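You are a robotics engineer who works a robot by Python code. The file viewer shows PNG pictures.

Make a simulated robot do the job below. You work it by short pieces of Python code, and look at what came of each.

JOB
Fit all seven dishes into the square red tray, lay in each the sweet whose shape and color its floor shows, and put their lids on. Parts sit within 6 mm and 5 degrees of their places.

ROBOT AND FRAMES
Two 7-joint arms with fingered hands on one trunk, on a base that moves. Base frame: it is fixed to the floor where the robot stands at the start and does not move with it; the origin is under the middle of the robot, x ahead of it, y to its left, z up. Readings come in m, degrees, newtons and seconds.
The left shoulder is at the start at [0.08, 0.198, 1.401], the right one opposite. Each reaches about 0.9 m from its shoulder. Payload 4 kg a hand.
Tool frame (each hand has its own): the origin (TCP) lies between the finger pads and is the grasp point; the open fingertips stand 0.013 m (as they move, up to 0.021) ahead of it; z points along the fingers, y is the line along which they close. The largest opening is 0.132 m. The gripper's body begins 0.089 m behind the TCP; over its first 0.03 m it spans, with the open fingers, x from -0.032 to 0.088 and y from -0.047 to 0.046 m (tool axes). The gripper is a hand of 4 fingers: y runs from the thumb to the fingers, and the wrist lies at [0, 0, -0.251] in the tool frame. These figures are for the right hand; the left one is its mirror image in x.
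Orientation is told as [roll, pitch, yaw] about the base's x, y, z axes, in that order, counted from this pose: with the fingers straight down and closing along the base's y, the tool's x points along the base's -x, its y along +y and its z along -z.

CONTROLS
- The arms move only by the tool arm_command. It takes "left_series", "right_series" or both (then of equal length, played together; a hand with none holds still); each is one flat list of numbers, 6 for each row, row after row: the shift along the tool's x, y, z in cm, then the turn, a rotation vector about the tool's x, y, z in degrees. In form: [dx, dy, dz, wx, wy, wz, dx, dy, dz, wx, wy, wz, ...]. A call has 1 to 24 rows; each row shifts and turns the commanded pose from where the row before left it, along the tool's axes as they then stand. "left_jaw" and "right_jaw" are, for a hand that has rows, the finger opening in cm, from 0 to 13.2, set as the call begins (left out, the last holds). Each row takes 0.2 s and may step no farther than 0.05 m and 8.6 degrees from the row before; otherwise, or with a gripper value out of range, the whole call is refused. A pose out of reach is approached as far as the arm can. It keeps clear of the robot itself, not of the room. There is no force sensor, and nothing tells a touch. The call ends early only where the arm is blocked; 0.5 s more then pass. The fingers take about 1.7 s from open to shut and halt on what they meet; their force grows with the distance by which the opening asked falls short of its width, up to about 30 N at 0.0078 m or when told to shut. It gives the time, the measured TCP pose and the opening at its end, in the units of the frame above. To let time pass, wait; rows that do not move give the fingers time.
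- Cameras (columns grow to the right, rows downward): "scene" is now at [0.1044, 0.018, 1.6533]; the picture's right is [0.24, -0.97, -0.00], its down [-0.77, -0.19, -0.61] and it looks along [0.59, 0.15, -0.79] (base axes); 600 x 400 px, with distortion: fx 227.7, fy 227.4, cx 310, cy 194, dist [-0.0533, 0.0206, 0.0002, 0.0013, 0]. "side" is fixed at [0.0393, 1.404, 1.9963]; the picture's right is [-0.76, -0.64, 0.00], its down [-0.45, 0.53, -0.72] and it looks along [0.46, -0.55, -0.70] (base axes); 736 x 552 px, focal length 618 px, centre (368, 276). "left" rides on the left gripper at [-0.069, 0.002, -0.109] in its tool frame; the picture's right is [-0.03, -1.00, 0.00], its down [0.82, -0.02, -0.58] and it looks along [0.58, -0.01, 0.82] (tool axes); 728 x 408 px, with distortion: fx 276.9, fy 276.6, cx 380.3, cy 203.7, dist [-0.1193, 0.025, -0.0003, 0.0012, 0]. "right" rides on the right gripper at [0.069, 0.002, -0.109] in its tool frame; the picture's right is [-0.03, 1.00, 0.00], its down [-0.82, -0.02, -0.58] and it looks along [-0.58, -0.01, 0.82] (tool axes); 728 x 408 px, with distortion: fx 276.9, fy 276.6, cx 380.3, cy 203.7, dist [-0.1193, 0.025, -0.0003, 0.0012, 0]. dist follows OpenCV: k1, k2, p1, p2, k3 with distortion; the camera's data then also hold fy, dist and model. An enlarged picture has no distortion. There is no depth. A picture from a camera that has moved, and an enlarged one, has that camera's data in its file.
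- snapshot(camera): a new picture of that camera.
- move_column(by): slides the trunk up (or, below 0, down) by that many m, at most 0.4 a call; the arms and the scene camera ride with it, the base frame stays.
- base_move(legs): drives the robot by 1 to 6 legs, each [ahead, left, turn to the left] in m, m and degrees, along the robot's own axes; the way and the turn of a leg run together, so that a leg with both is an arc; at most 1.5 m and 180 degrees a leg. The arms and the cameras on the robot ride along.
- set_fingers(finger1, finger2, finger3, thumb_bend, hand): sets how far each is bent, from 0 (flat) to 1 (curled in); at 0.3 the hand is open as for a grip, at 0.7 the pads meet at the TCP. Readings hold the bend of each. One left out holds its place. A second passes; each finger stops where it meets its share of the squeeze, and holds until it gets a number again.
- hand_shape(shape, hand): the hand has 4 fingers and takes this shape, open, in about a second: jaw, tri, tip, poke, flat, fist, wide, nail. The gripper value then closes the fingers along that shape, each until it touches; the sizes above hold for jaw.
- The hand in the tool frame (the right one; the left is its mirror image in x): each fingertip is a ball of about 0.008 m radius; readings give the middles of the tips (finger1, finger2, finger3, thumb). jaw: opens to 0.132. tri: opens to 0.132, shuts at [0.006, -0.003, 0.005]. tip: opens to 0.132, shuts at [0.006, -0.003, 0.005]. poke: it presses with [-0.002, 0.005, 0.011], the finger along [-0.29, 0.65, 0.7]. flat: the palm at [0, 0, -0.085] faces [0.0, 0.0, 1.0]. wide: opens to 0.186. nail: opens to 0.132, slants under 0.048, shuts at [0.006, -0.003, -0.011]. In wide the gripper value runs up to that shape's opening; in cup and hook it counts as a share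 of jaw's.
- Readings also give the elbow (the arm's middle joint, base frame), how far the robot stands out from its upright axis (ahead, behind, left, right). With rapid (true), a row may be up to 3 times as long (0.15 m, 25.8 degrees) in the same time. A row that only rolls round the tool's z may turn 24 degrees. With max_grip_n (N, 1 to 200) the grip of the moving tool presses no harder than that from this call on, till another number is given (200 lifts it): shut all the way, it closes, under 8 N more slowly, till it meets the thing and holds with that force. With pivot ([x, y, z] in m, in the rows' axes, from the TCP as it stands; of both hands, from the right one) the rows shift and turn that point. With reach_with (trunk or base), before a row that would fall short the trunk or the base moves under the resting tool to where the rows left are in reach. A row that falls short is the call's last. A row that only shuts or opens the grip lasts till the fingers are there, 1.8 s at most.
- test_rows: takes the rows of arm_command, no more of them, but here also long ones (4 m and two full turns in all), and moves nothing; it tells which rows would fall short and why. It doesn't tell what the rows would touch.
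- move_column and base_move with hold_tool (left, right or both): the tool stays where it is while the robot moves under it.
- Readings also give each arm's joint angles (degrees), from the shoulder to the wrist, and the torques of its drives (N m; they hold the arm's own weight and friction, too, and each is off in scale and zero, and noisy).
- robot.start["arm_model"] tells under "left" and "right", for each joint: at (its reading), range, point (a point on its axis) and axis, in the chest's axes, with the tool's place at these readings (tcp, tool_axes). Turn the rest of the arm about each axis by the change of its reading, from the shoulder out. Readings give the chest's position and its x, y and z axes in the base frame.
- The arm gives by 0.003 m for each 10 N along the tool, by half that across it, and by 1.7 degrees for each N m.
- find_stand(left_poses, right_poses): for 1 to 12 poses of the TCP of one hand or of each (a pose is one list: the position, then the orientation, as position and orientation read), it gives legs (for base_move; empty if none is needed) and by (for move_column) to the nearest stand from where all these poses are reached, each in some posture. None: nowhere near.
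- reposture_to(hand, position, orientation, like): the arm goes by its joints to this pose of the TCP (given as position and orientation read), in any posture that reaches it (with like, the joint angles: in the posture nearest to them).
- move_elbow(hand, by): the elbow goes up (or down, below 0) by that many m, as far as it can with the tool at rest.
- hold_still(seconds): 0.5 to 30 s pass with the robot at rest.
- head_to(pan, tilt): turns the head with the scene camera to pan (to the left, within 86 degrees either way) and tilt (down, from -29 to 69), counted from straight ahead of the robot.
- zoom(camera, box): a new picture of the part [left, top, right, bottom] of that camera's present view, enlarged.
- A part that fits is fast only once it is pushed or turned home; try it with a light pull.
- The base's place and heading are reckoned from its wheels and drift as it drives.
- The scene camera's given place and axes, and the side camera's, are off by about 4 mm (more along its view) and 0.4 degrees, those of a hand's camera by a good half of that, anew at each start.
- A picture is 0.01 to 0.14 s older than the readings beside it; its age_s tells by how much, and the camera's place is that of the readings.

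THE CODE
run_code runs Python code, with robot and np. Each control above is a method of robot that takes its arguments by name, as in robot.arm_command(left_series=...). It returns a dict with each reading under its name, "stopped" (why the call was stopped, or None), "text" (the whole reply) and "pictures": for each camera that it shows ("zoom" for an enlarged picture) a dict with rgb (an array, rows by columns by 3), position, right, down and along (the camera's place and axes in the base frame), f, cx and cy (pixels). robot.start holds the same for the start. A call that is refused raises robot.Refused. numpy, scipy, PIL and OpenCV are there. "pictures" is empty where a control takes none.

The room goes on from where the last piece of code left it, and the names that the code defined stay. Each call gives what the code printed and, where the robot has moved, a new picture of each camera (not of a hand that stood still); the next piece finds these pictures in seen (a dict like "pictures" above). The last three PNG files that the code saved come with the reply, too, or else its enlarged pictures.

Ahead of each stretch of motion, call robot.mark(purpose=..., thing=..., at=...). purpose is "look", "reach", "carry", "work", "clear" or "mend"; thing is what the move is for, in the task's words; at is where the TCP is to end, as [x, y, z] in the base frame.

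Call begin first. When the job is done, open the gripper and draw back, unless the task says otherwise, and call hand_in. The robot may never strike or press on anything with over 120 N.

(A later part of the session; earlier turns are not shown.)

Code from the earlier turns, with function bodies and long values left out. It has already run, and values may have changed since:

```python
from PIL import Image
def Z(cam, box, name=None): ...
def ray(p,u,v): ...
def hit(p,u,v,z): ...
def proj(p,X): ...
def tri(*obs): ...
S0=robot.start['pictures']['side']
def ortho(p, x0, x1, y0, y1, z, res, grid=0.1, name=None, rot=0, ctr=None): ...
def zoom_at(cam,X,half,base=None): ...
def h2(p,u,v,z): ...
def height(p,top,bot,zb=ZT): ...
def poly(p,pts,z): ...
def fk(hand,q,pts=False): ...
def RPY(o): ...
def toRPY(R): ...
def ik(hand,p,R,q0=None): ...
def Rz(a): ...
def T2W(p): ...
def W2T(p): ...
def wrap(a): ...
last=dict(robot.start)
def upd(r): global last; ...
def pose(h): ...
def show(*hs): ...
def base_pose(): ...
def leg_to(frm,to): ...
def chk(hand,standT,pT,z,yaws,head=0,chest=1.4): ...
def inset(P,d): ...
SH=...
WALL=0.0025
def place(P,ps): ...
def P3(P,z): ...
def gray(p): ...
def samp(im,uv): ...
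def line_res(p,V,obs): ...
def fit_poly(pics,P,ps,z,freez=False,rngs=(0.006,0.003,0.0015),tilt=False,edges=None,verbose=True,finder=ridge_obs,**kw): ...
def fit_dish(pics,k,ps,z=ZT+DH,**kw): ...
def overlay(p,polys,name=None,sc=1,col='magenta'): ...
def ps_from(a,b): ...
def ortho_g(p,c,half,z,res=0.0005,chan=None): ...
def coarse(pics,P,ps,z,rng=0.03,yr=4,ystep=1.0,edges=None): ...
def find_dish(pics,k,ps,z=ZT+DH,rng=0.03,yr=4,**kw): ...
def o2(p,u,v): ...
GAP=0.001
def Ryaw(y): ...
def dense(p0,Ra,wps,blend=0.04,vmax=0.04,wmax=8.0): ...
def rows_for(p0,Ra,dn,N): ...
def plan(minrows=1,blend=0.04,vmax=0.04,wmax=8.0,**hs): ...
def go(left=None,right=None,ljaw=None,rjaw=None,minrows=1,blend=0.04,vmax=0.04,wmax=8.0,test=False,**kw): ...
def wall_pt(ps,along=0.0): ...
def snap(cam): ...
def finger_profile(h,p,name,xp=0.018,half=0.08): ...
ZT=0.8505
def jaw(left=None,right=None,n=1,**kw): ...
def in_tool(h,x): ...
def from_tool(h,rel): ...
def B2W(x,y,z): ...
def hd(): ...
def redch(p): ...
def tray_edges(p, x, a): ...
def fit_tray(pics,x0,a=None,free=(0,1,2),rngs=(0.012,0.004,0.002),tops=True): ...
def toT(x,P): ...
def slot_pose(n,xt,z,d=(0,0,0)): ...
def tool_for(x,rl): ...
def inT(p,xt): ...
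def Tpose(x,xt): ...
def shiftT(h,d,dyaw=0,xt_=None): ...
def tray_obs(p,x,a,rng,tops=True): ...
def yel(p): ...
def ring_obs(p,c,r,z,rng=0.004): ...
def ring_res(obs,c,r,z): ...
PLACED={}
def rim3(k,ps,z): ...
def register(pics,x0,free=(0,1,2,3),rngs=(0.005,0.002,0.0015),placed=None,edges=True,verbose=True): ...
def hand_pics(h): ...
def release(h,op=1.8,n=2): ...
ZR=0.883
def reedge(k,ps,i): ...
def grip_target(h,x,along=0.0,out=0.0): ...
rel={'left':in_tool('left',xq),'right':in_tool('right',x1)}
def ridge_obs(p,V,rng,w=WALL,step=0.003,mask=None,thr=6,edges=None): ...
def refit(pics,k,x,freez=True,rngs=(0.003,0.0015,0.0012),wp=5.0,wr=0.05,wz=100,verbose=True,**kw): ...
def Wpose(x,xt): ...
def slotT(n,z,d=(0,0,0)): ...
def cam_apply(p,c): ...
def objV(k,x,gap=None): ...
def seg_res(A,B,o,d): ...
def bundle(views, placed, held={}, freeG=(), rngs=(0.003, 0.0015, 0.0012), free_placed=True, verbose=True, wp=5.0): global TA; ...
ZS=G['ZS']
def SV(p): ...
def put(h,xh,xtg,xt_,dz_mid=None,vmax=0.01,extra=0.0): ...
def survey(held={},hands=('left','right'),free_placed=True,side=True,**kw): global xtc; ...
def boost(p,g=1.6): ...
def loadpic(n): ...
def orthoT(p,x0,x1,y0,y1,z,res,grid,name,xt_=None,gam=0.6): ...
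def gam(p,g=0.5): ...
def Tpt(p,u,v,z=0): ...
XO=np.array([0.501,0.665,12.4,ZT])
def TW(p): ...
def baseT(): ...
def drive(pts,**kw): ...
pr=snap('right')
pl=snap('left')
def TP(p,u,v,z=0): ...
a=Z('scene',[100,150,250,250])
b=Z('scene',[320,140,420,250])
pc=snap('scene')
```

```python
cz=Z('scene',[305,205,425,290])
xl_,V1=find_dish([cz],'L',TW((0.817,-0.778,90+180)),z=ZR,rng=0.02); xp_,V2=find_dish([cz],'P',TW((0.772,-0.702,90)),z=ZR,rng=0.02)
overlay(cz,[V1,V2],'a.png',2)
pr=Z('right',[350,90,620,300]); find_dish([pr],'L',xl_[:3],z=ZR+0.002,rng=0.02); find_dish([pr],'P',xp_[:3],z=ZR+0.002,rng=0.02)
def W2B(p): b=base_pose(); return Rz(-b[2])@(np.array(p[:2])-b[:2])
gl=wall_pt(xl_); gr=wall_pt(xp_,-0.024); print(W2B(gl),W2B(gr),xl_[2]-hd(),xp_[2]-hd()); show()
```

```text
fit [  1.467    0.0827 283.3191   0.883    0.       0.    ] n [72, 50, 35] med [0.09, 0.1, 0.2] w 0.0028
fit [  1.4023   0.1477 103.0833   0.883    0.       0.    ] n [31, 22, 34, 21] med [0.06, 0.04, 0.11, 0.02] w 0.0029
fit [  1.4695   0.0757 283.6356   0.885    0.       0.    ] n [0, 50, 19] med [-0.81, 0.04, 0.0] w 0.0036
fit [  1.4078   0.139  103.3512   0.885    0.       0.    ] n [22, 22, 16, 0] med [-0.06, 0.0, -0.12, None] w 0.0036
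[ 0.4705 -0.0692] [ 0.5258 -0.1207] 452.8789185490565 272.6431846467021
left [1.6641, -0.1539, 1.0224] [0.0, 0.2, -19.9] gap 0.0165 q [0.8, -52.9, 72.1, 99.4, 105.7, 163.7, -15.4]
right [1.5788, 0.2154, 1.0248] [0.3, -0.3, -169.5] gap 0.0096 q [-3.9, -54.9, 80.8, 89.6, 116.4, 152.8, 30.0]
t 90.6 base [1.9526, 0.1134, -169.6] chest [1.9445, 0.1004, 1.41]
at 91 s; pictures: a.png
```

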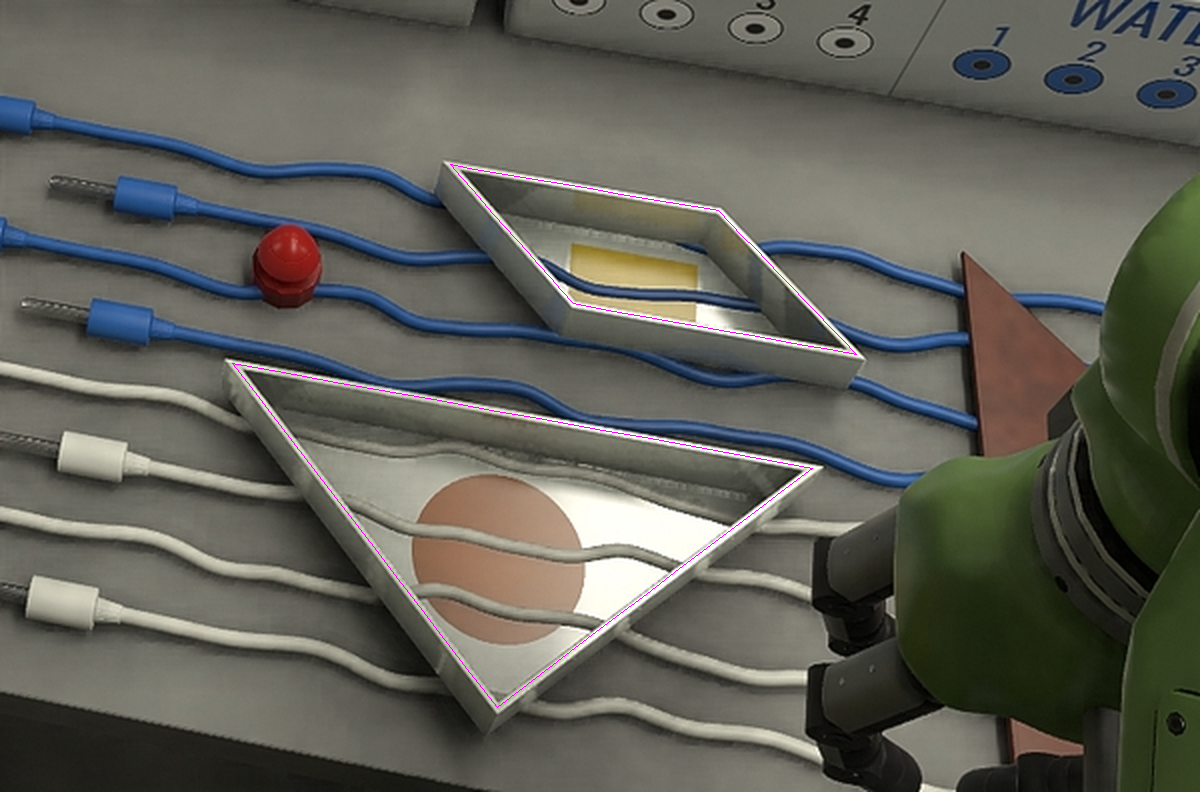

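```python
def scene_fix(x):
    y=np.array(x,float); y[:2]+=Rz(hd())@np.array([-0.0035,0.008]); return y
xp_=scene_fix(xp_); xl_=scene_fix(xl_)
gr=wall_pt(xp_,-0.024); ar=xp_[2]
WR=[(np.r_[gr,0.925],Ryaw(ar))]
t=go(right=WR+[(np.r_[gr,0.88],Ryaw(ar))],test=True)
if 'every row' in t['text']:
    robot.mark(purpose='reach',thing='parallelogram dish',at=[*gr,0.881])
    r=go(right=WR,rjaw=1.6)
    pr=[snap('right'),Z('right',[200,0,620,290])]
    xp_,V=find_dish(pr,'P',xp_[:3],z=0.885,rng=0.01,yr=2); fit_dish(pr,'P',xp_[:3],0.885,freez=True,rngs=(0.002,0.0012)); overlay(pr[1],[V],'a.png')
```

```text
15 rows; every row is in reach
right fingertips at the last pose, as now bent (base frame): [[1.4, 0.097, 0.872], [1.392, 0.132, 0.872], [1.417, 0.138, 0.872], [1.425, 0.103, 0.873]]
right 13 rows; at [1.4078 0.1186 0.9215] [0.0, -0.3, 103.1] err mm [-2.6  2.  -3.5] deg [0.29 0.07 0.02] gap 0.0155 q [-11, 10, 22, 75, 129, 136, 137]
fit [  1.4034   0.1399 103.4916   0.885    0.       0.    ] n [59, 0, 45, 30] med [-0.06, -1.11, -0.11, -0.03] w 0.0031
fit [  1.4034   0.1395 103.1125   0.8832   0.       0.    ] n [59, 28, 46, 30] med [0.05, -0.08, 0.03, -0.03] w 0.0032
at 94 s; pictures: scene, right, side, a.png
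```

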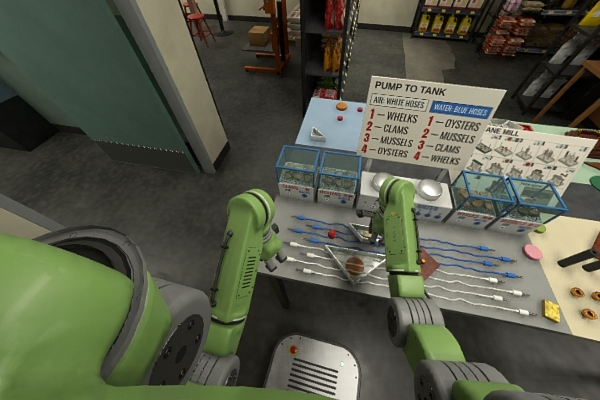

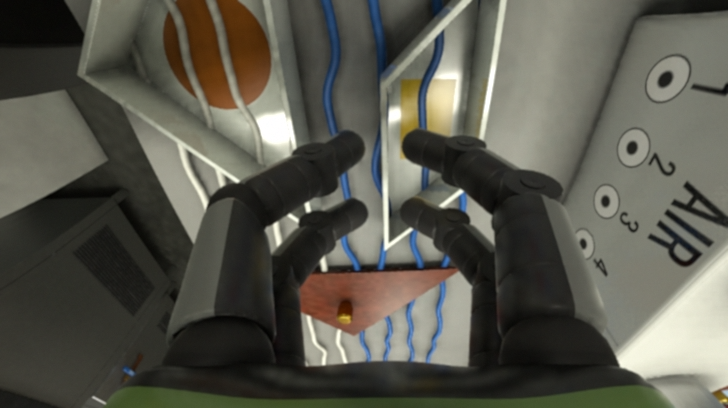

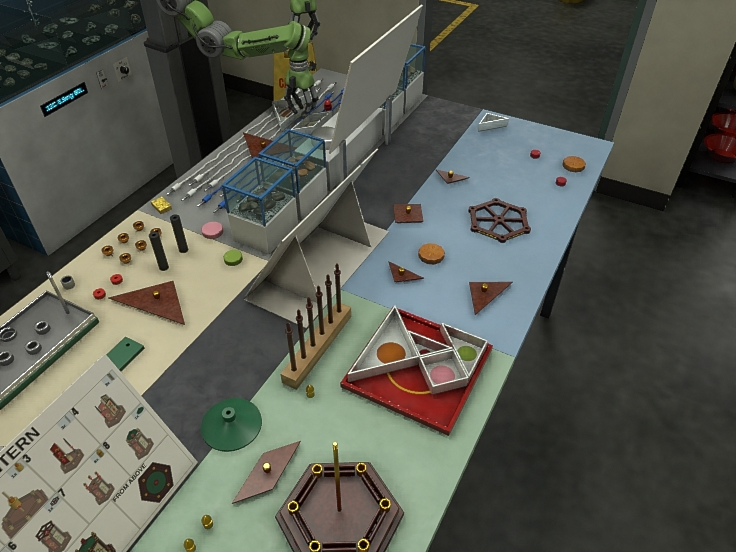

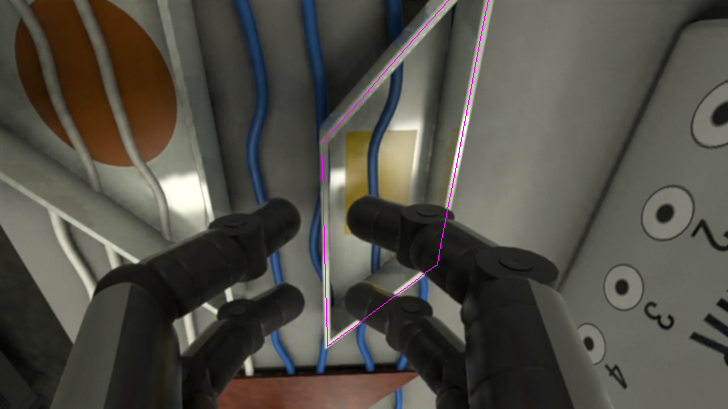

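```python
xp_=np.array([1.4034,0.1395,103.15,0.8835,0,0])
gr,ar=grip_target('right',xp_,along=-0.024)
r=go(right=[(np.r_[gr,0.90],Ryaw(ar)),(np.r_[gr,0.881],Ryaw(ar))],vmax=0.018)
assert not r.get('stopped')
jaw(right=0)
pr=[boost(snap('right'),1.2)]
xp_,V=fit_dish(pr,'P',xp_[:3],0.8835,rngs=(0.003,0.0015)); rel['right']=in_tool('right',xp_); print(rel['right'][0]); Pgrasp=pr[0]
robot.mark(purpose='carry',thing='parallelogram dish',at=list(B2W(0.35,-0.19,1.02)))
pr_,Rr=pose('right')
r=go(right=[(pr_+[0,0,0.06],Rr)],vmax=0.02)
```

```text
right 4 rows; at [1.4074 0.1153 0.8819] [0.1, 0.4, 103.1] err mm [-0.7 -0.7  0.9] deg [-0.41  0.01 -0.05] gap 0.0155 q [-11, 13, 15, 75, 136, 127, 143]
right gap 0.0013 bend [0.71, 0.71, 0.71, 0.69] tips [[18.5, 5.9, 3.8], [-17.6, 6.2, 4.2], [-17.9, -7.5, 2.8], [18.0, -7.2, 4.0]] [1.4075, 0.1154, 0.8819] [0.1, 0.4, 103.1]
fit [  1.4028   0.1387 103.2944   0.8835   0.       0.    ] n [34, 13, 22, 15] med [0.09, 0.33, 0.15, 0.16] w 0.0033
[-0.0237 -0.0007 -0.0018]
right 5 rows; at [1.4078 0.1149 0.9422] [0.1, 0.3, 103.1] err mm [ 0.3 -0.5  0.3] deg [ 0.1   0.02 -0.  ] gap 0.0021 q [-11, 10, 25, 77, 124, 143, 132]
at 98 s; pictures: scene, right, side
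```

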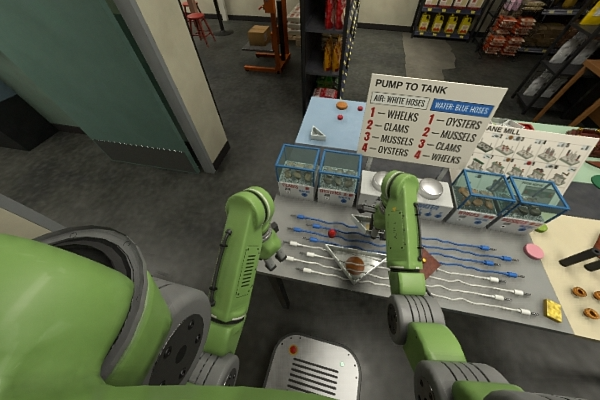

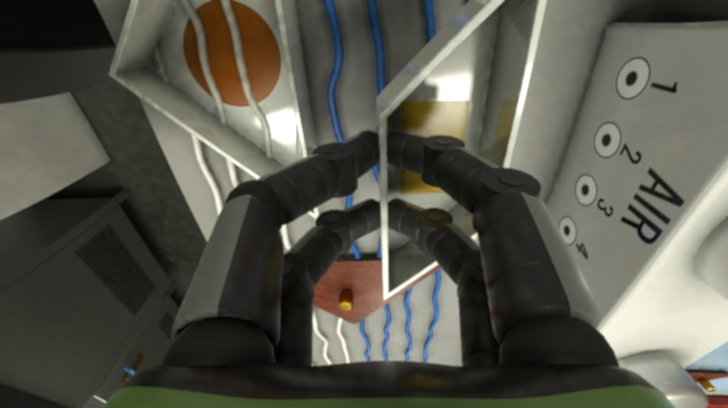

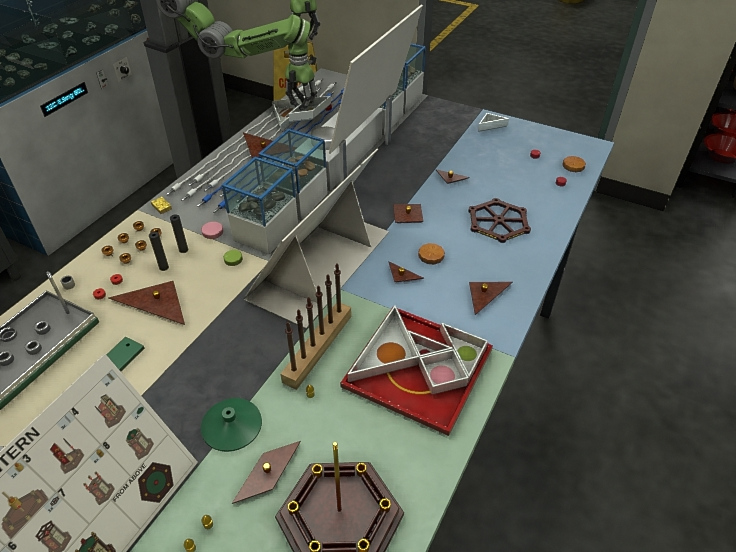

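```python
gl=wall_pt(xl_); al=xl_[2]
WL=[(np.r_[gl,0.925],Ryaw(al))]; WR=[(B2W(0.38,-0.23,1.0),Ryaw(hd()))]
t=go(left=WL,right=WR,test=True)
if 'every row' in t['text']:
    robot.mark(purpose='reach',thing='large triangle dish',at=[*gl,0.879])
    r=go(left=WL,right=WR)
    pl=[snap('left'),Z('left',[150,0,560,290])]
    xl_,V=find_dish(pl,'L',xl_[:3],z=0.882,rng=0.01,yr=2); fit_dish(pl,'L',xl_[:3],0.882,freez=True,rngs=(0.002,0.0012)); overlay(pl[1],[V],'a.png')
```

```text
13 rows; every row is in reach
left fingertips at the last pose, as now bent (base frame): [[1.496, 0.065, 0.919], [1.487, 0.1, 0.919], [1.456, 0.093, 0.919], [1.464, 0.058, 0.919]]
right fingertips at the last pose, as now bent (base frame): [[1.545, 0.252, 0.996], [1.51, 0.246, 0.996], [1.508, 0.258, 0.996], [1.544, 0.264, 0.996]]
left 13 rows; at [1.4773 0.0796 0.925 ] [0.1, 0.1, -77.1] err mm [3.2 3.6 0. ] deg [ 0.12 -0.07 -0.42] gap 0.0165 q [-34, 1, 49, 50, 135, 126, -8]
right 13 rows; at [1.5279 0.2546 1.0001] [-0.3, 0.3, -169.8] err mm [ 2.3 -0.8  0.1] deg [ 0.35 -0.24 -0.23] gap 0.0021 q [5, -38, 70, 85, 110, 159, 15]
fit [  1.4686   0.0752 283.6084   0.882    0.       0.    ] n [108, 64, 45] med [-0.15, -0.09, -0.28] w 0.0031
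fit [  1.4687   0.0753 283.6001   0.8813   0.       0.    ] n [120, 64, 49] med [-0.01, 0.0, -0.01] w 0.0032
at 102 s; pictures: scene, right, left, side, a.png
```

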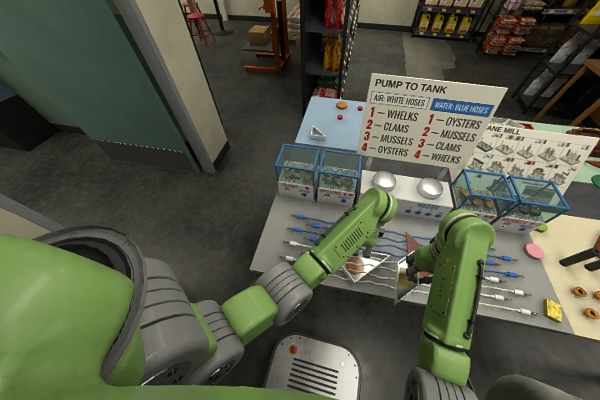

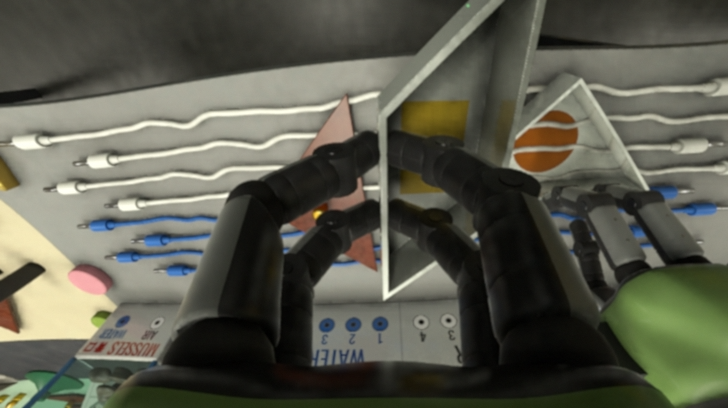

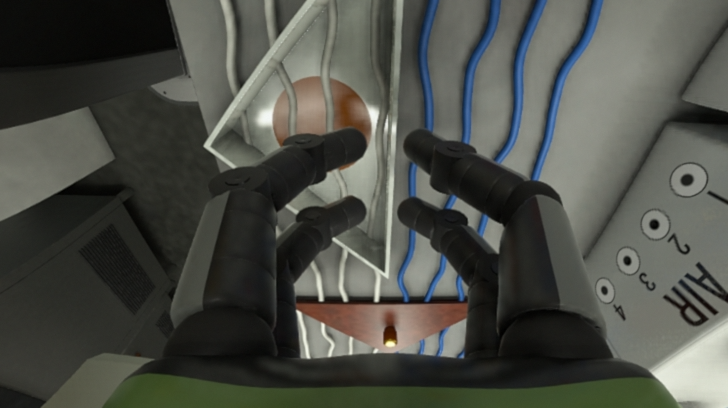

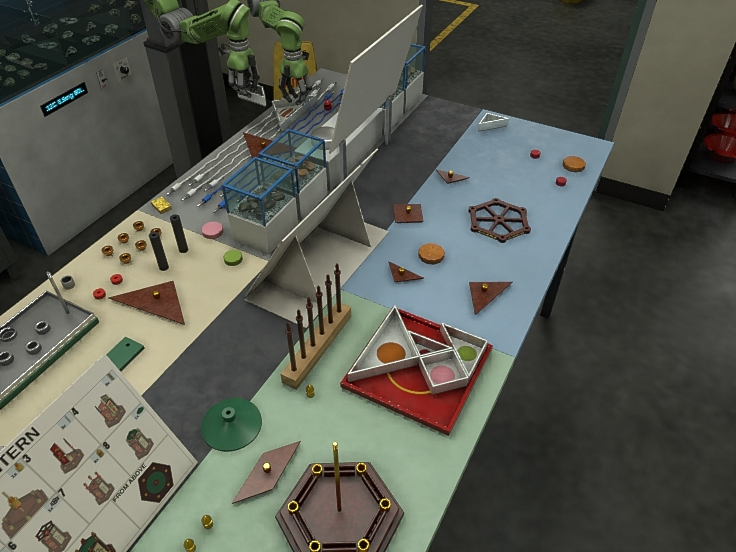

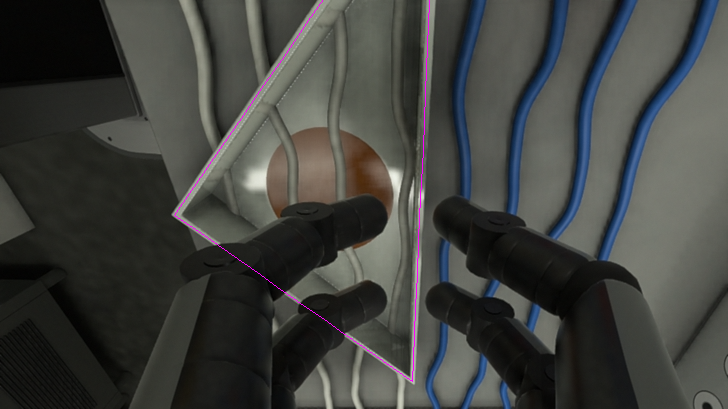

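```python
gl,al=grip_target('left',xl_)
r=go(left=[(np.r_[gl,0.905],Ryaw(al)),(np.r_[gl,0.8795],Ryaw(al))],vmax=0.016,blend=0.008)
assert not r.get('stopped')
jaw(left=0)
xl_,V=fit_dish([boost(snap('left'),1.3)],'L',xl_[:3],0.8815,rngs=(0.003,0.0015)); rel['left']=in_tool('left',xl_); print(rel['left'][0])
robot.mark(purpose='carry',thing='large triangle dish and parallelogram dish',at=[*TW((0,0.12,0))[:2],0.887])
pl_,Rl=pose('left')
WL=[(pl_+[0,0,0.08],Rl,0.02),(B2W(0.38,0.15,1.0),Ryaw(hd()+180))]
t=go(left=WL,test=True,blend=0.02,wmax=7)
if 'every row' in t['text']:
    r=go(left=WL,blend=0.02,wmax=7)
    for h,k in (('left','L'),('right','P')):
        x=from_tool(h,rel[h]); print('expected',x.round(4)); refit([boost(snap(h),1.3)],k,x,freez=False,rngs=(0.008,0.006,0.003,0.0015))
```

```text
left 5 rows; at [1.4708 0.0752 0.879 ] [-0.1, -0.1, -75.8] err mm [-1.1 -0.8 -0.5] deg [-0.12  0.07  0.59] gap 0.0165 q [-34, 5, 41, 49, 140, 116, -2]
left gap 0.0009 bend [0.71, 0.71, 0.71, 0.71] tips [[-18.1, 7.2, 4.9], [18.5, 6.5, 3.8], [17.2, -6.1, 3.4], [-19.3, -5.8, 4.3]] [1.4707, 0.0752, 0.8795] [-0.1, 0.0, -75.9]
fit [  1.4689   0.0737 283.8241   0.8815   0.       0.    ] n [60, 31, 3] med [0.02, 0.08, 0.66] w 0.0032
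[-0.001  -0.0021 -0.002 ]
19 rows; every row is in reach
left fingertips at the last pose, as now bent (base frame): [[1.61, -0.106, 0.995], [1.575, -0.113, 0.996], [1.577, -0.126, 0.996], [1.613, -0.119, 0.996]]
left 19 rows; at [ 1.5938 -0.1186  1.0012] [-0.3, 0.0, 10.3] err mm [-0.3 -2.   1.2] deg [-0.3  -0.05 -0.13] gap 0.0011 q [-9, -38, 71, 84, 110, 158, 30]
expected [ 1.5952 -0.1205 10.0241  1.0032 -0.2    -0.001 ]
refit [ 1.5948 -0.119  10.2119  1.0032 -5.8118  0.0079] n [(60, 60), (31, 31), (10, 15)] rms 0.20
expected [   1.5043    0.2512 -169.6028    1.0018   -0.4003   -0.0986]
refit [   1.5031    0.252  -169.75      1.0018   -1.6058   -0.1331] n [(34, 34), (13, 14), (21, 21), (15, 15)] rms 0.16
at 109 s; pictures: scene, left, side
```

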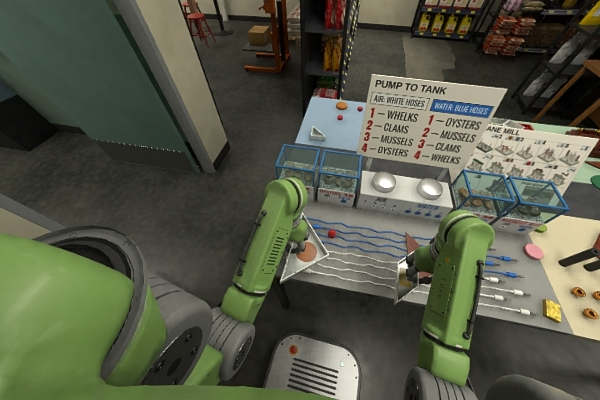

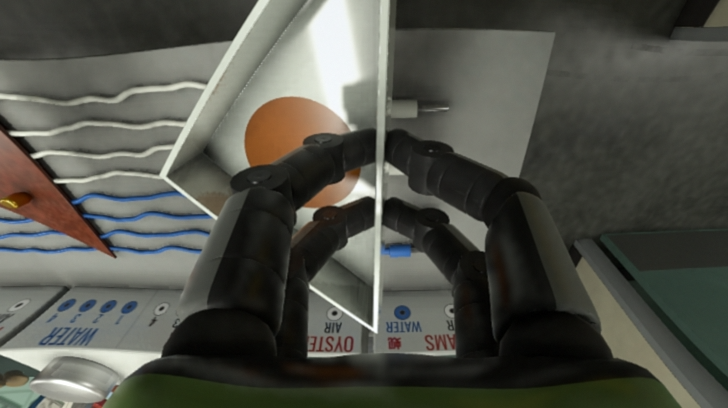

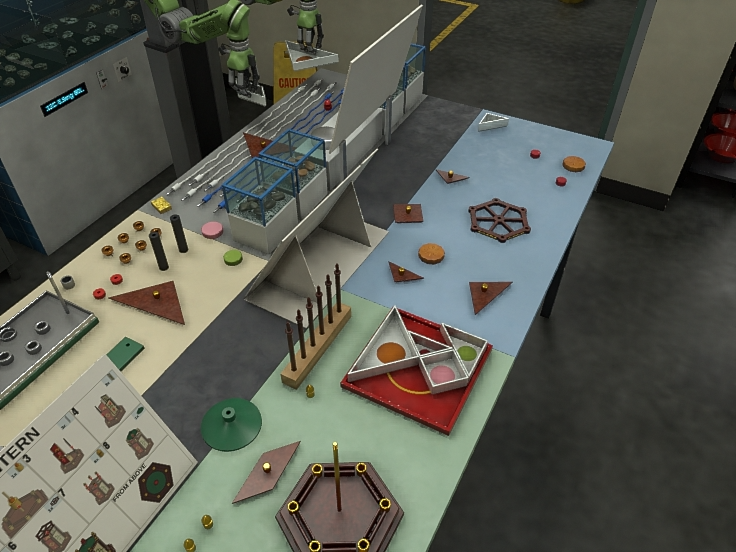

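```python
pc=snap('scene');pl=snap('left');pr=snap('right')
print('corner',TP(pl,556,33,0.848),TP(pc,249,270,0.848),'edge',TP(pc,565,333,0.848),TP(pc,400,301,0.848),'leg',TP(pc,287,307))
q=SV(S0); print('side corner',hit(q,318,68,ZT),hit(q,137,212,ZT),hit(q,613,143,ZT),hit(q,547,315,0))
a=Z('scene',[230,250,330,330])
```

```text
corner [ 0.961 -1.152] [ 0.961 -1.143] edge [ 0.948 -0.111] [ 0.957 -0.615] leg [ 0.917 -1.082]
side corner [ 0.985  -1.1708  0.8505] [ 0.9693 -0.1269  0.8505] [-0.1828 -1.1709  0.8505] [-0.1428 -1.1334  0.    ]
at 109 s; pictures: 243_zoom.png
```

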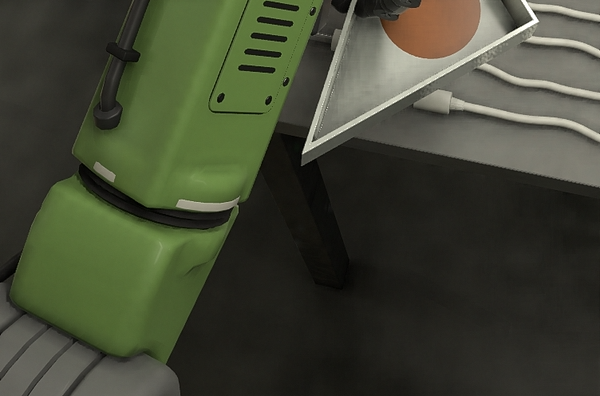

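```python
def relocalise(obsT,trueT,drot):
    # a point seen at obsT in the present frame is at trueT; the true axes are turned by drot
    global XO
    w=XO[:2]+Rz(XO[2])@np.array(obsT); a=XO[2]+drot; XO=np.r_[w-Rz(a)@np.array(trueT),a,ZT]; print('XO',XO.round(4),'base',baseT().round(3))
relocalise((0.961,-1.148),(0.98,-1.172),0.72)
PA=(0.933,-1.484,0); PB=(1.288,-1.129,90)
r=drive([PB]); assert not r.get('stopped')
r=drive([PA]); assert not r.get('stopped')
r=drive([(-0.56,-1.50,0)]); assert not r.get('stopped')
pc=snap('scene'); orthoT(pc,-0.5,1.1,-1.5,0.3,0.85,0.002,0.1,'a.png',XO,1.0)
x=from_tool('left',rel['left']); x[4]-=6; refit([boost(snap('left'),1.3)],'L',x,freez=False,rngs=(0.008,0.006,0.003,0.0015));
```

```text
XO [ 0.4656  0.6691 13.12    0.8505] base [  1.307  -0.891 177.309]
legs [[-0.176, 0.196, -87.309]]
at T [ 1.301 -1.114 89.948] t 113.5 [0.454, 0.275, 0.275, 0.275]
legs [[-0.58, -0.001, -89.948]]
at T [ 0.933 -1.481  0.177] t 117.9 [0.456, 0.275, 0.275, 0.275]
legs [[-1.493, -0.016, -0.177]]
at T [-0.542 -1.5    0.82 ] t 125.3 [0.453, 0.275, 0.275, 0.275]
refit [   0.622    -0.6637 -166.1825    1.0022   -6.1573   -0.0775] n [(61, 61), (32, 32), (10, 19)] rms 0.21
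at 125 s; pictures: scene, right, left, side, a.png
```

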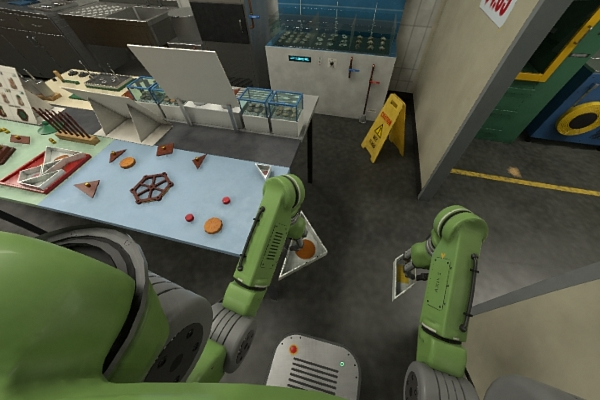

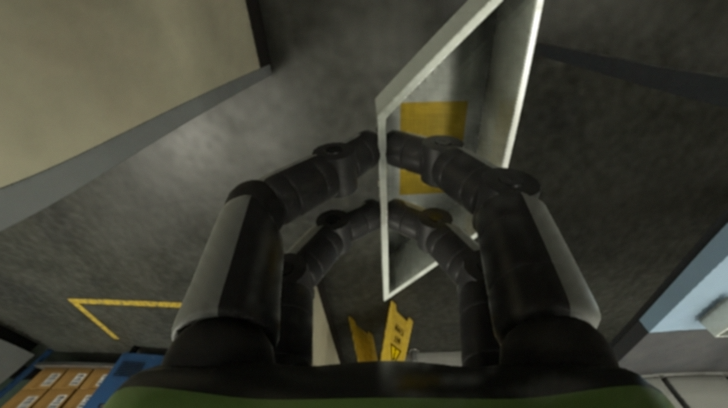

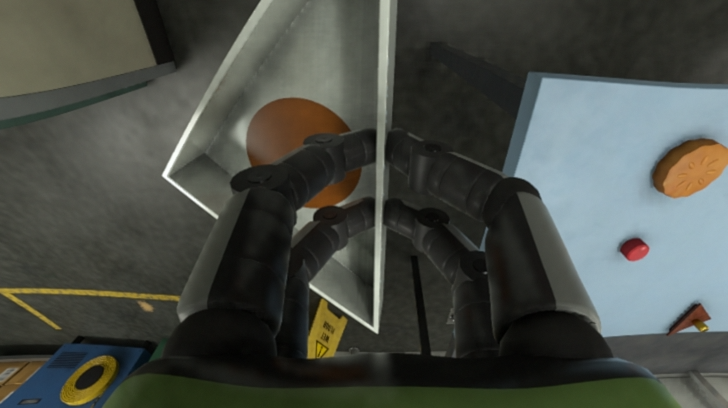

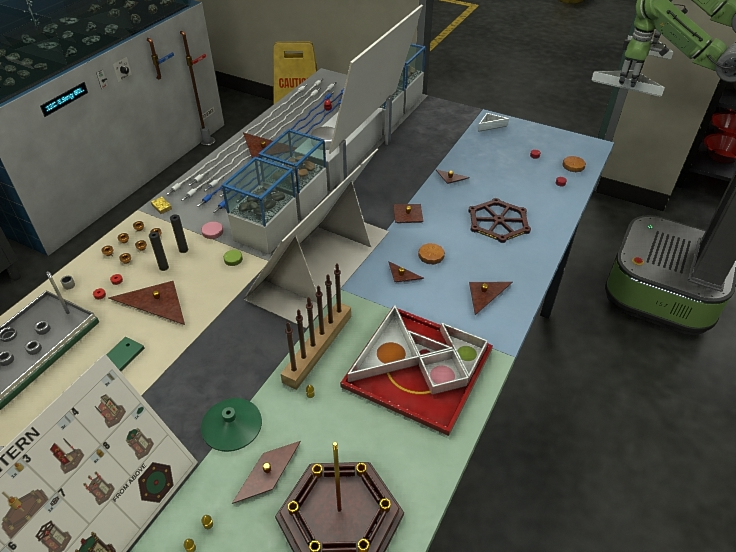

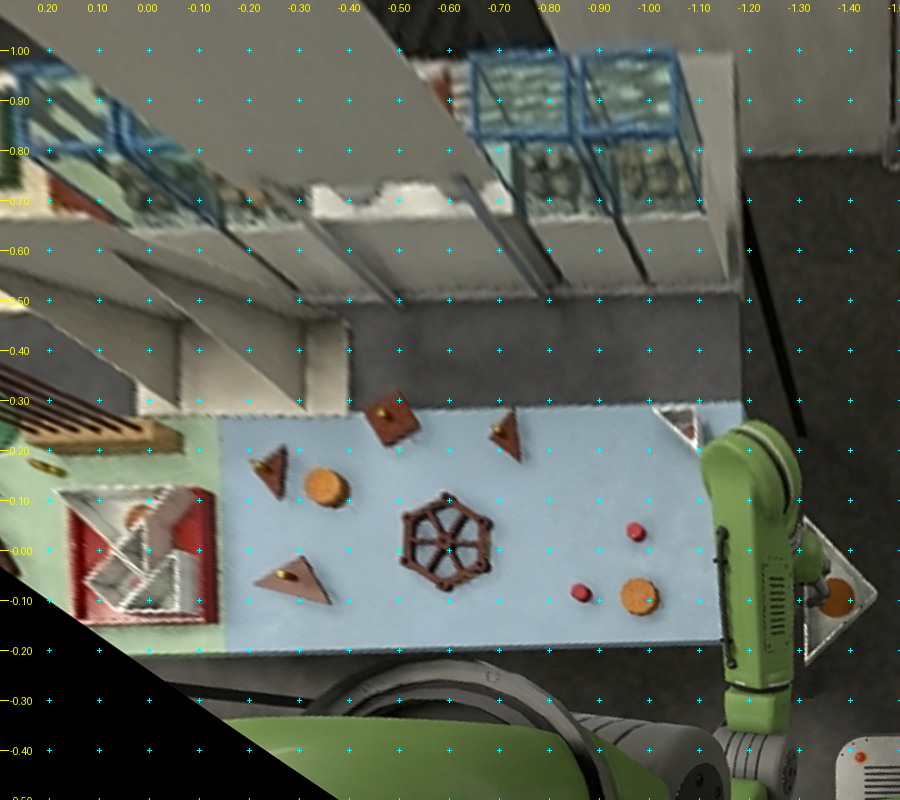

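```python
relocalise((-0.185,-1.185),(-0.183,-1.171),1.1)
r=drive([(-0.40,-0.02,0)])
def find_tray_scene(x0):
    snap('scene'); p=zoom_at('scene',np.r_[x0[:2],0.88],70)
    ps=coarse([p],inset(SH['L'],GAP+WALL/2),Wpose(np.r_[PLACED['Lfar'][1],0,0,0],x0)[:3],ZS,rng=0.05,yr=3)
    a=ps[2]-PLACED['Lfar'][1][2]; c=ps[:2]-Rz(a)@PLACED['Lfar'][1][:2]
    return register([p],np.r_[c,a,ZT],free=(0,1,2))
xtc=find_tray_scene(XO)
XT={h:scene_fix(xtc) for h in ('left','right')}
for h in XT: XT[h]=register(hand_pics(h),XT[h],rngs=(0.008,0.004,0.002,0.0015))
XO=np.r_[(XT['left'][:3]+XT['right'][:3])/2,ZT]; print(baseT())
```

```text
XO [ 0.4442  0.6531 14.22    0.8505] base [-0.546 -1.479 -0.28 ]
legs [[0.142, 1.46, 0.28]]
at T [-0.397 -0.024  0.033] t 133.3 [0.454, 0.275, 0.275, 0.275]
reg [ 0.4401  0.6493 14.8996  0.8505] {'edge': (58, 58), 'ring': (9, 33), 'Lfar': (59, 80), 'M': (26, 65), 'Q': (34, 34), 'Si': (17, 50)}
reg [ 0.4323  0.6597 15.3552  0.8514] {'edge': (31, 32), 'ring': (0, 0), 'Lfar': (59, 65), 'M': (42, 42), 'Q': (21, 21), 'Si': (35, 35)}
reg [ 0.4375  0.6647 15.147   0.8462] {'edge': (0, 0), 'ring': (7, 19), 'Lfar': (45, 47), 'M': (20, 27), 'Q': (28, 28), 'Si': (16, 24)}
[-0.3912 -0.0277 -0.9981]
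at 133 s; pictures: scene, right, left, side, 258_zoom.png, 259_zoom.png, 260_zoom.png
```

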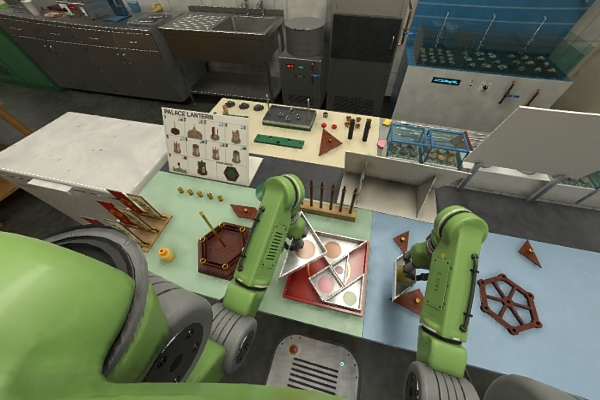

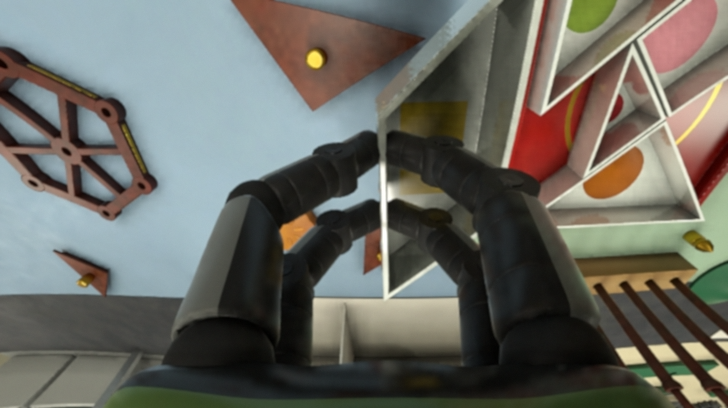

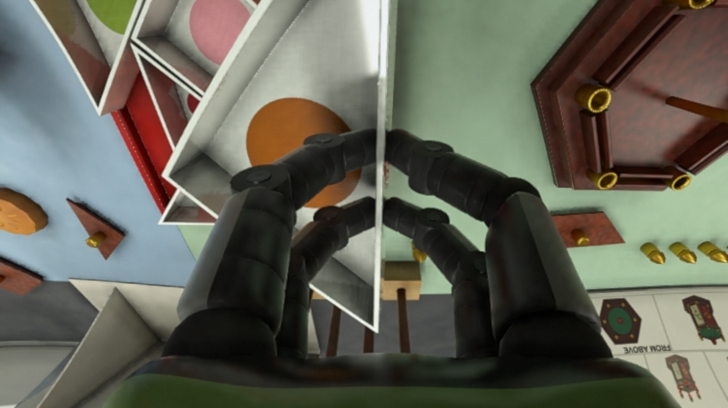

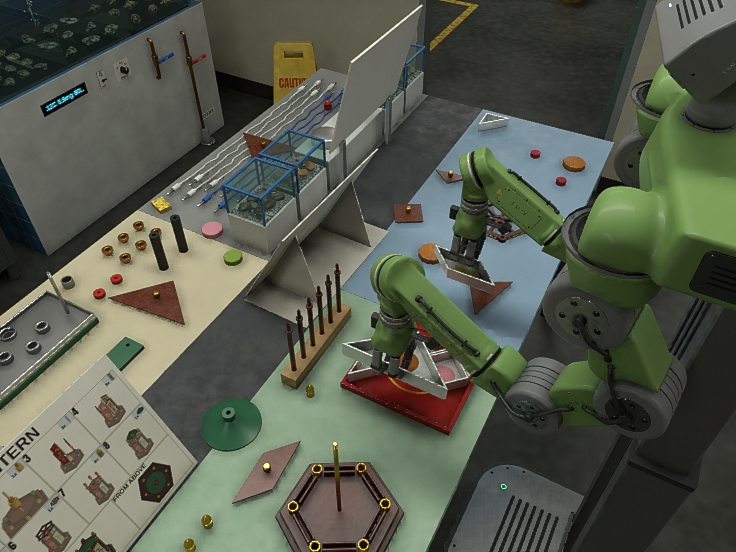

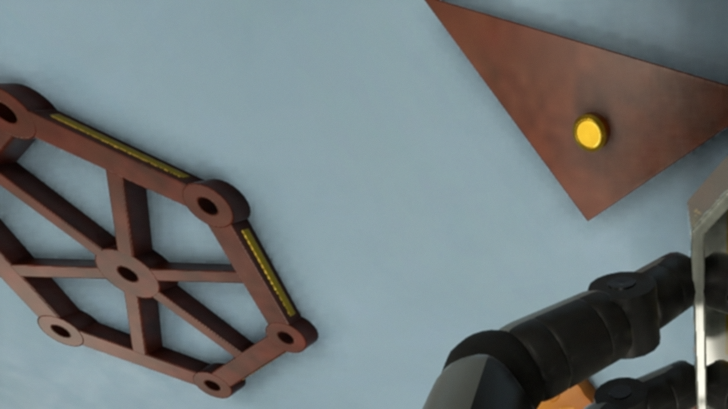

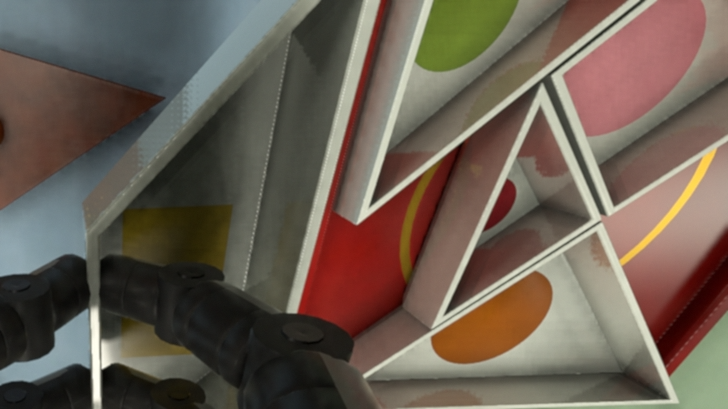

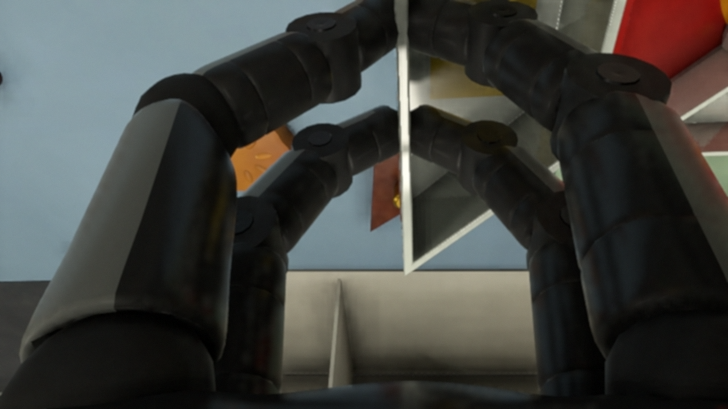

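```python
x=from_tool('left',rel['left']); x[4]-=6; xa,V=refit([boost(snap('left'),1.2)],'L',x,freez=False,rngs=(0.006,0.003,0.0015)); rel['left']=in_tool('left',xa)
W=[tool_for(Wpose(slotT('Lleft',0.934),XT['left']),rel['left'])]
t=go(left=W,test=True,vmax=0.02)
if 'every row' in t['text']:
    robot.mark(purpose='carry',thing='large triangle dish',at=list(W[0][0]-[0,0,0.044]))
    r=go(left=W,vmax=0.02)
    B=survey({'Lleft':('L','left')},hands=('left',),wp=1.0)
    overlay(B['views']['side'][0],list(B['V'].values()),'a.png',1); overlay(B['views']['scene'][0],list(B['V'].values()),'b.png',2);
```

```text
refit [   0.4035    0.786  -165.8159    1.0013   -5.3271   -0.2073] n [(55, 56), (32, 32), (9, 10)] rms 0.21
5 rows; every row is in reach
left fingertips at the last pose, as now bent (base frame): [[0.387, 0.764, 0.931], [0.421, 0.773, 0.931], [0.418, 0.786, 0.93], [0.382, 0.776, 0.93]]
left 5 rows; at [0.403  0.7747 0.9337] [5.0, 0.1, -165.0] err mm [0.6 0.9 0.6] deg [ 0.14 -0.04 -0.17] gap 0.0011 q [-5, -31, 52, 89, 131, 140, 43]
  side [ 0.32 -1.89 -0.89  0.05 -0.01  0.  ] edge 36/36, Lfar 27/27, M 41/44, Q 12/13, Si 1/2, Lleft 80/82
  scene [ 4.38 -2.36 -8.71  0.06  0.01  0.04] edge 54/54, ring 18/20, Lfar 70/72, M 56/56, Q 55/55, Si 50/50, Lleft 14/16
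  left [-0.98  0.1  -2.21 -0.45  0.01  0.39] edge 30/30, Lfar 36/36, M 35/35, Q 25/25, Si 51/51, Lleft 56/59
  Lfar off mm/deg [-0.03 -0.89  0.25]
  M off mm/deg [ 0.98  0.43 -0.22]
  Q off mm/deg [ 0.98  0.01 -0.16]
  Si off mm/deg [ 0.82 -1.    0.45]
  HELD Lleft [   0.0005    0.1207 -179.8027    0.9347   -2.1017    0.3195]
at 135 s; pictures: scene, left, side, a.png, b.png
```

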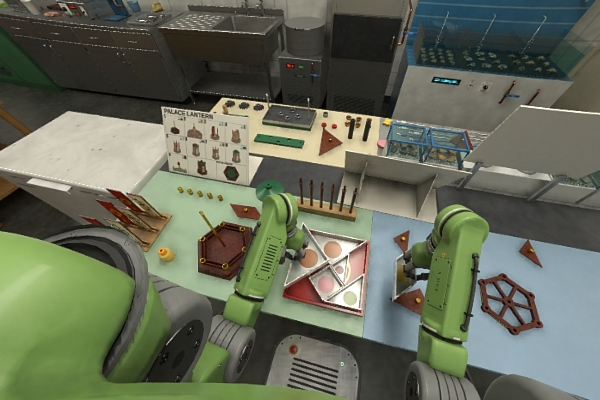

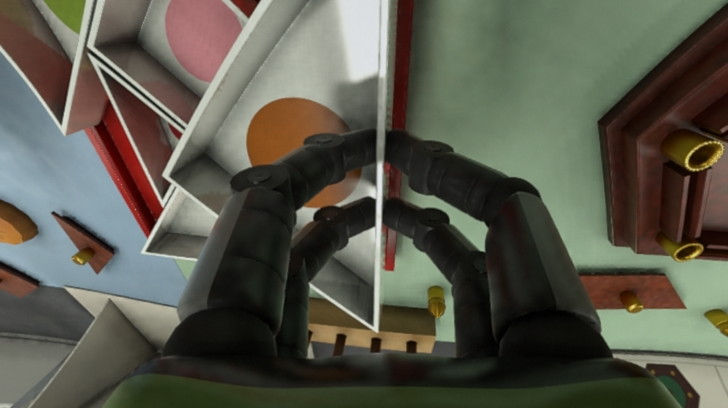

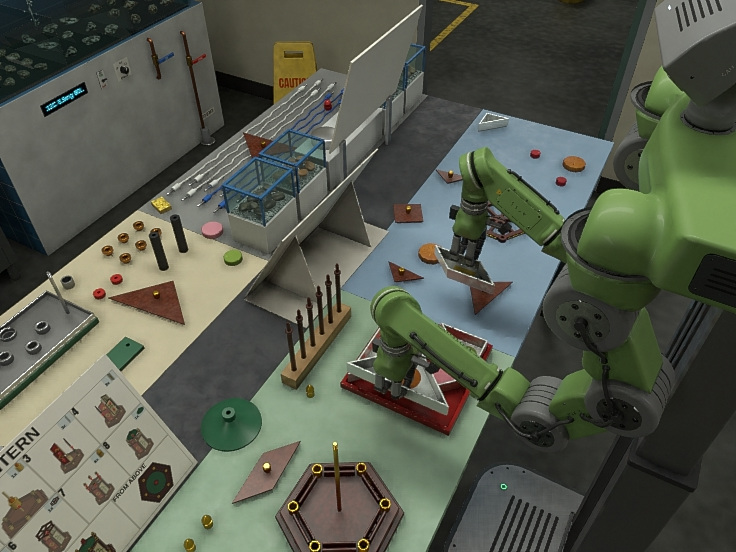

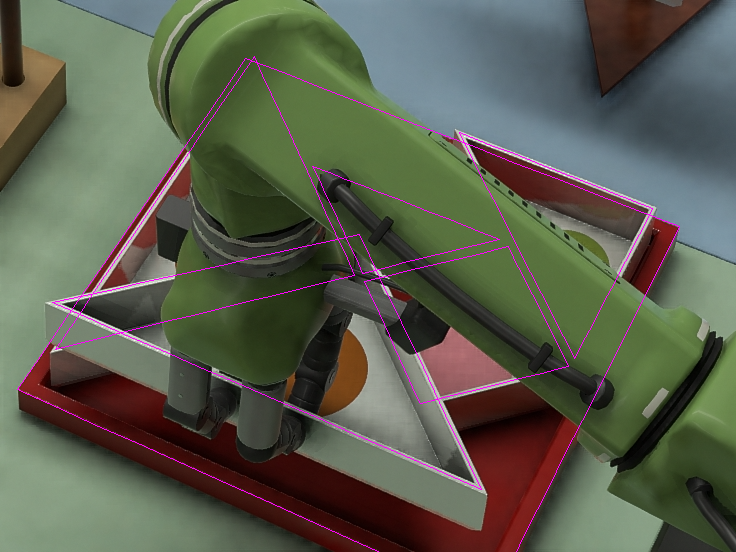

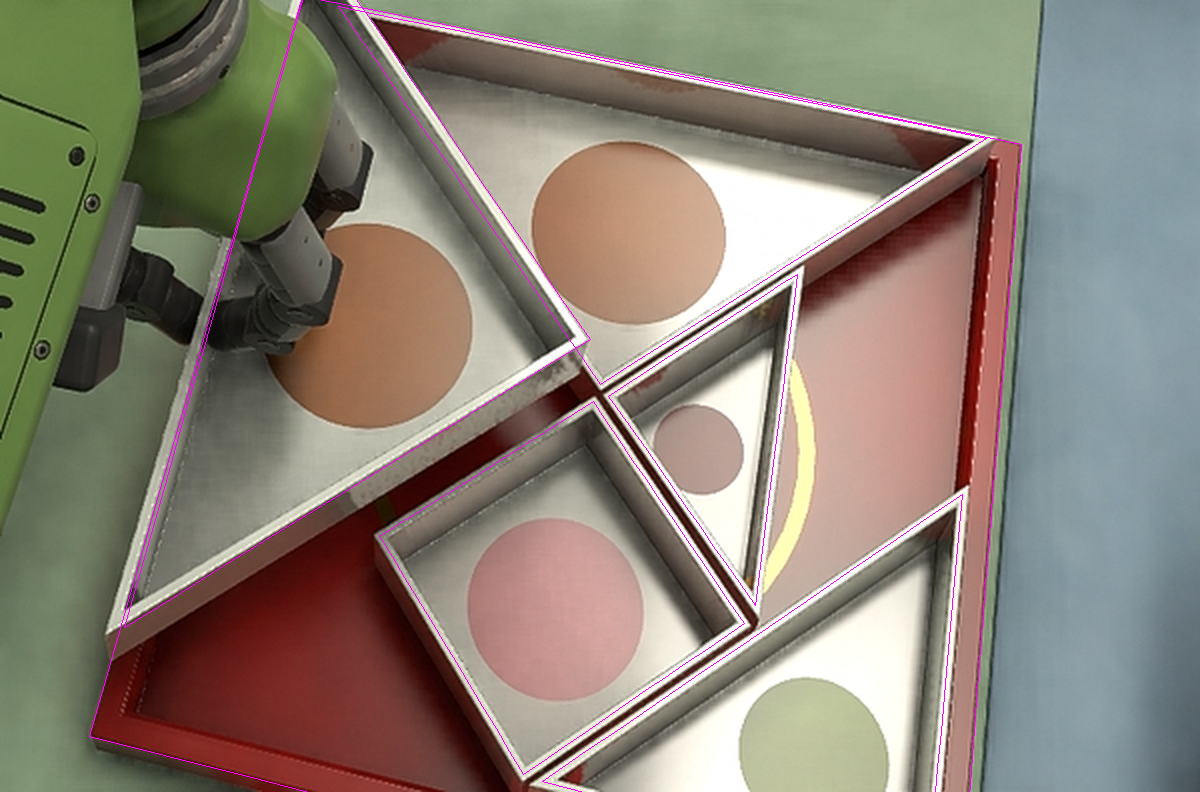

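```python
print(proj(B['views']['scene'][0],B['V']['Lleft'])*2)
xh=B['held']['Lleft']
for v in ('side','scene','left'): print(v,end=' '); refit(B['views'][v],'L',xh,freez=False,wp=0.5)
I=overlay(B['views']['scene'][0],[B['V']['Lleft']],None,2,'blue'); I.crop((0,0,700,792)).save('a.png')
```

```text
[[317.9844 -56.6425]
 [124.2552 627.1696]
 [589.505  339.0064]]
side refit [   0.0009    0.1205 -180.2428    0.9347   -3.1069   -0.3077] n [(55, 55), (30, 30), (20, 22)] rms 0.12
scene refit [   0.0013    0.1233 -179.9106    0.9347   -3.1522   -0.3777] n [(38, 38), (50, 50), (40, 42)] rms 0.15
left refit [  -0.0006    0.1225 -179.8018    0.9347   -1.4513    0.9993] n [(101, 103), (39, 39), (38, 38)] rms 0.14
at 135 s; pictures: a.png
```

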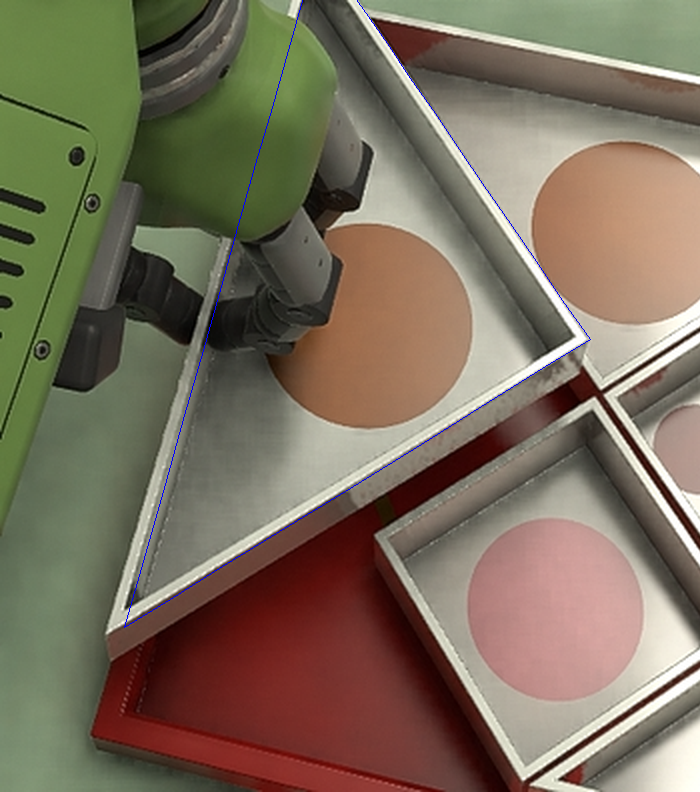

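```python
x0_=np.array([0.0002,0.1226,180,0.937,-3,0]); xh,V=refit(sum(B['views'].values(),[]),'L',x0_,wp=0.5)
B2=bundle(B['views'],PLACED,{'Lleft':('L',xh)},wp=0.5)
xh=B2['held']['Lleft']; print(in_tool('left',Wpose(xh,XT['left']))[0], XT['left'])
I=overlay(cam_apply(B['views']['scene'][0],B2['cams']['scene']),[B2['V']['Lleft']],None,2,'blue'); I.crop((0,0,700,792)).save('a.png')
```

```text
refit [  0.0003   0.1227 179.9448   0.9376  -2.8302  -0.556 ] n [(179, 196), (118, 120), (83, 102)] rms 0.26
  side [ 1.76  1.59  0.04 -0.06  0.09 -0.  ] edge 36/36, Lfar 27/27, M 41/43, Q 12/13, Si 1/2, Lleft 82/83
  scene [ 0.22 -1.28  0.26  0.09  0.02  0.01] edge 54/54, ring 18/20, Lfar 71/73, M 56/56, Q 55/55, Si 50/50, Lleft 97/98
  left [ 0.4   0.03  0.4   0.07  0.03 -0.11] edge 30/30, Lfar 36/36, M 35/35, Q 25/25, Si 51/51, Lleft 127/128
  Lfar off mm/deg [ 0.02 -0.99  0.23]
  M off mm/deg [ 1.02  0.37 -0.19]
  Q off mm/deg [ 1.01 -0.04 -0.15]
  Si off mm/deg [ 0.86 -1.06  0.44]
  HELD Lleft [  0.       0.123  179.9446   0.9376  -2.4808  -0.1601]
[-0.0015 -0.0044 -0.0048] [ 0.433   0.6604 15.4484  0.8509]
at 135 s; pictures: a.png
```

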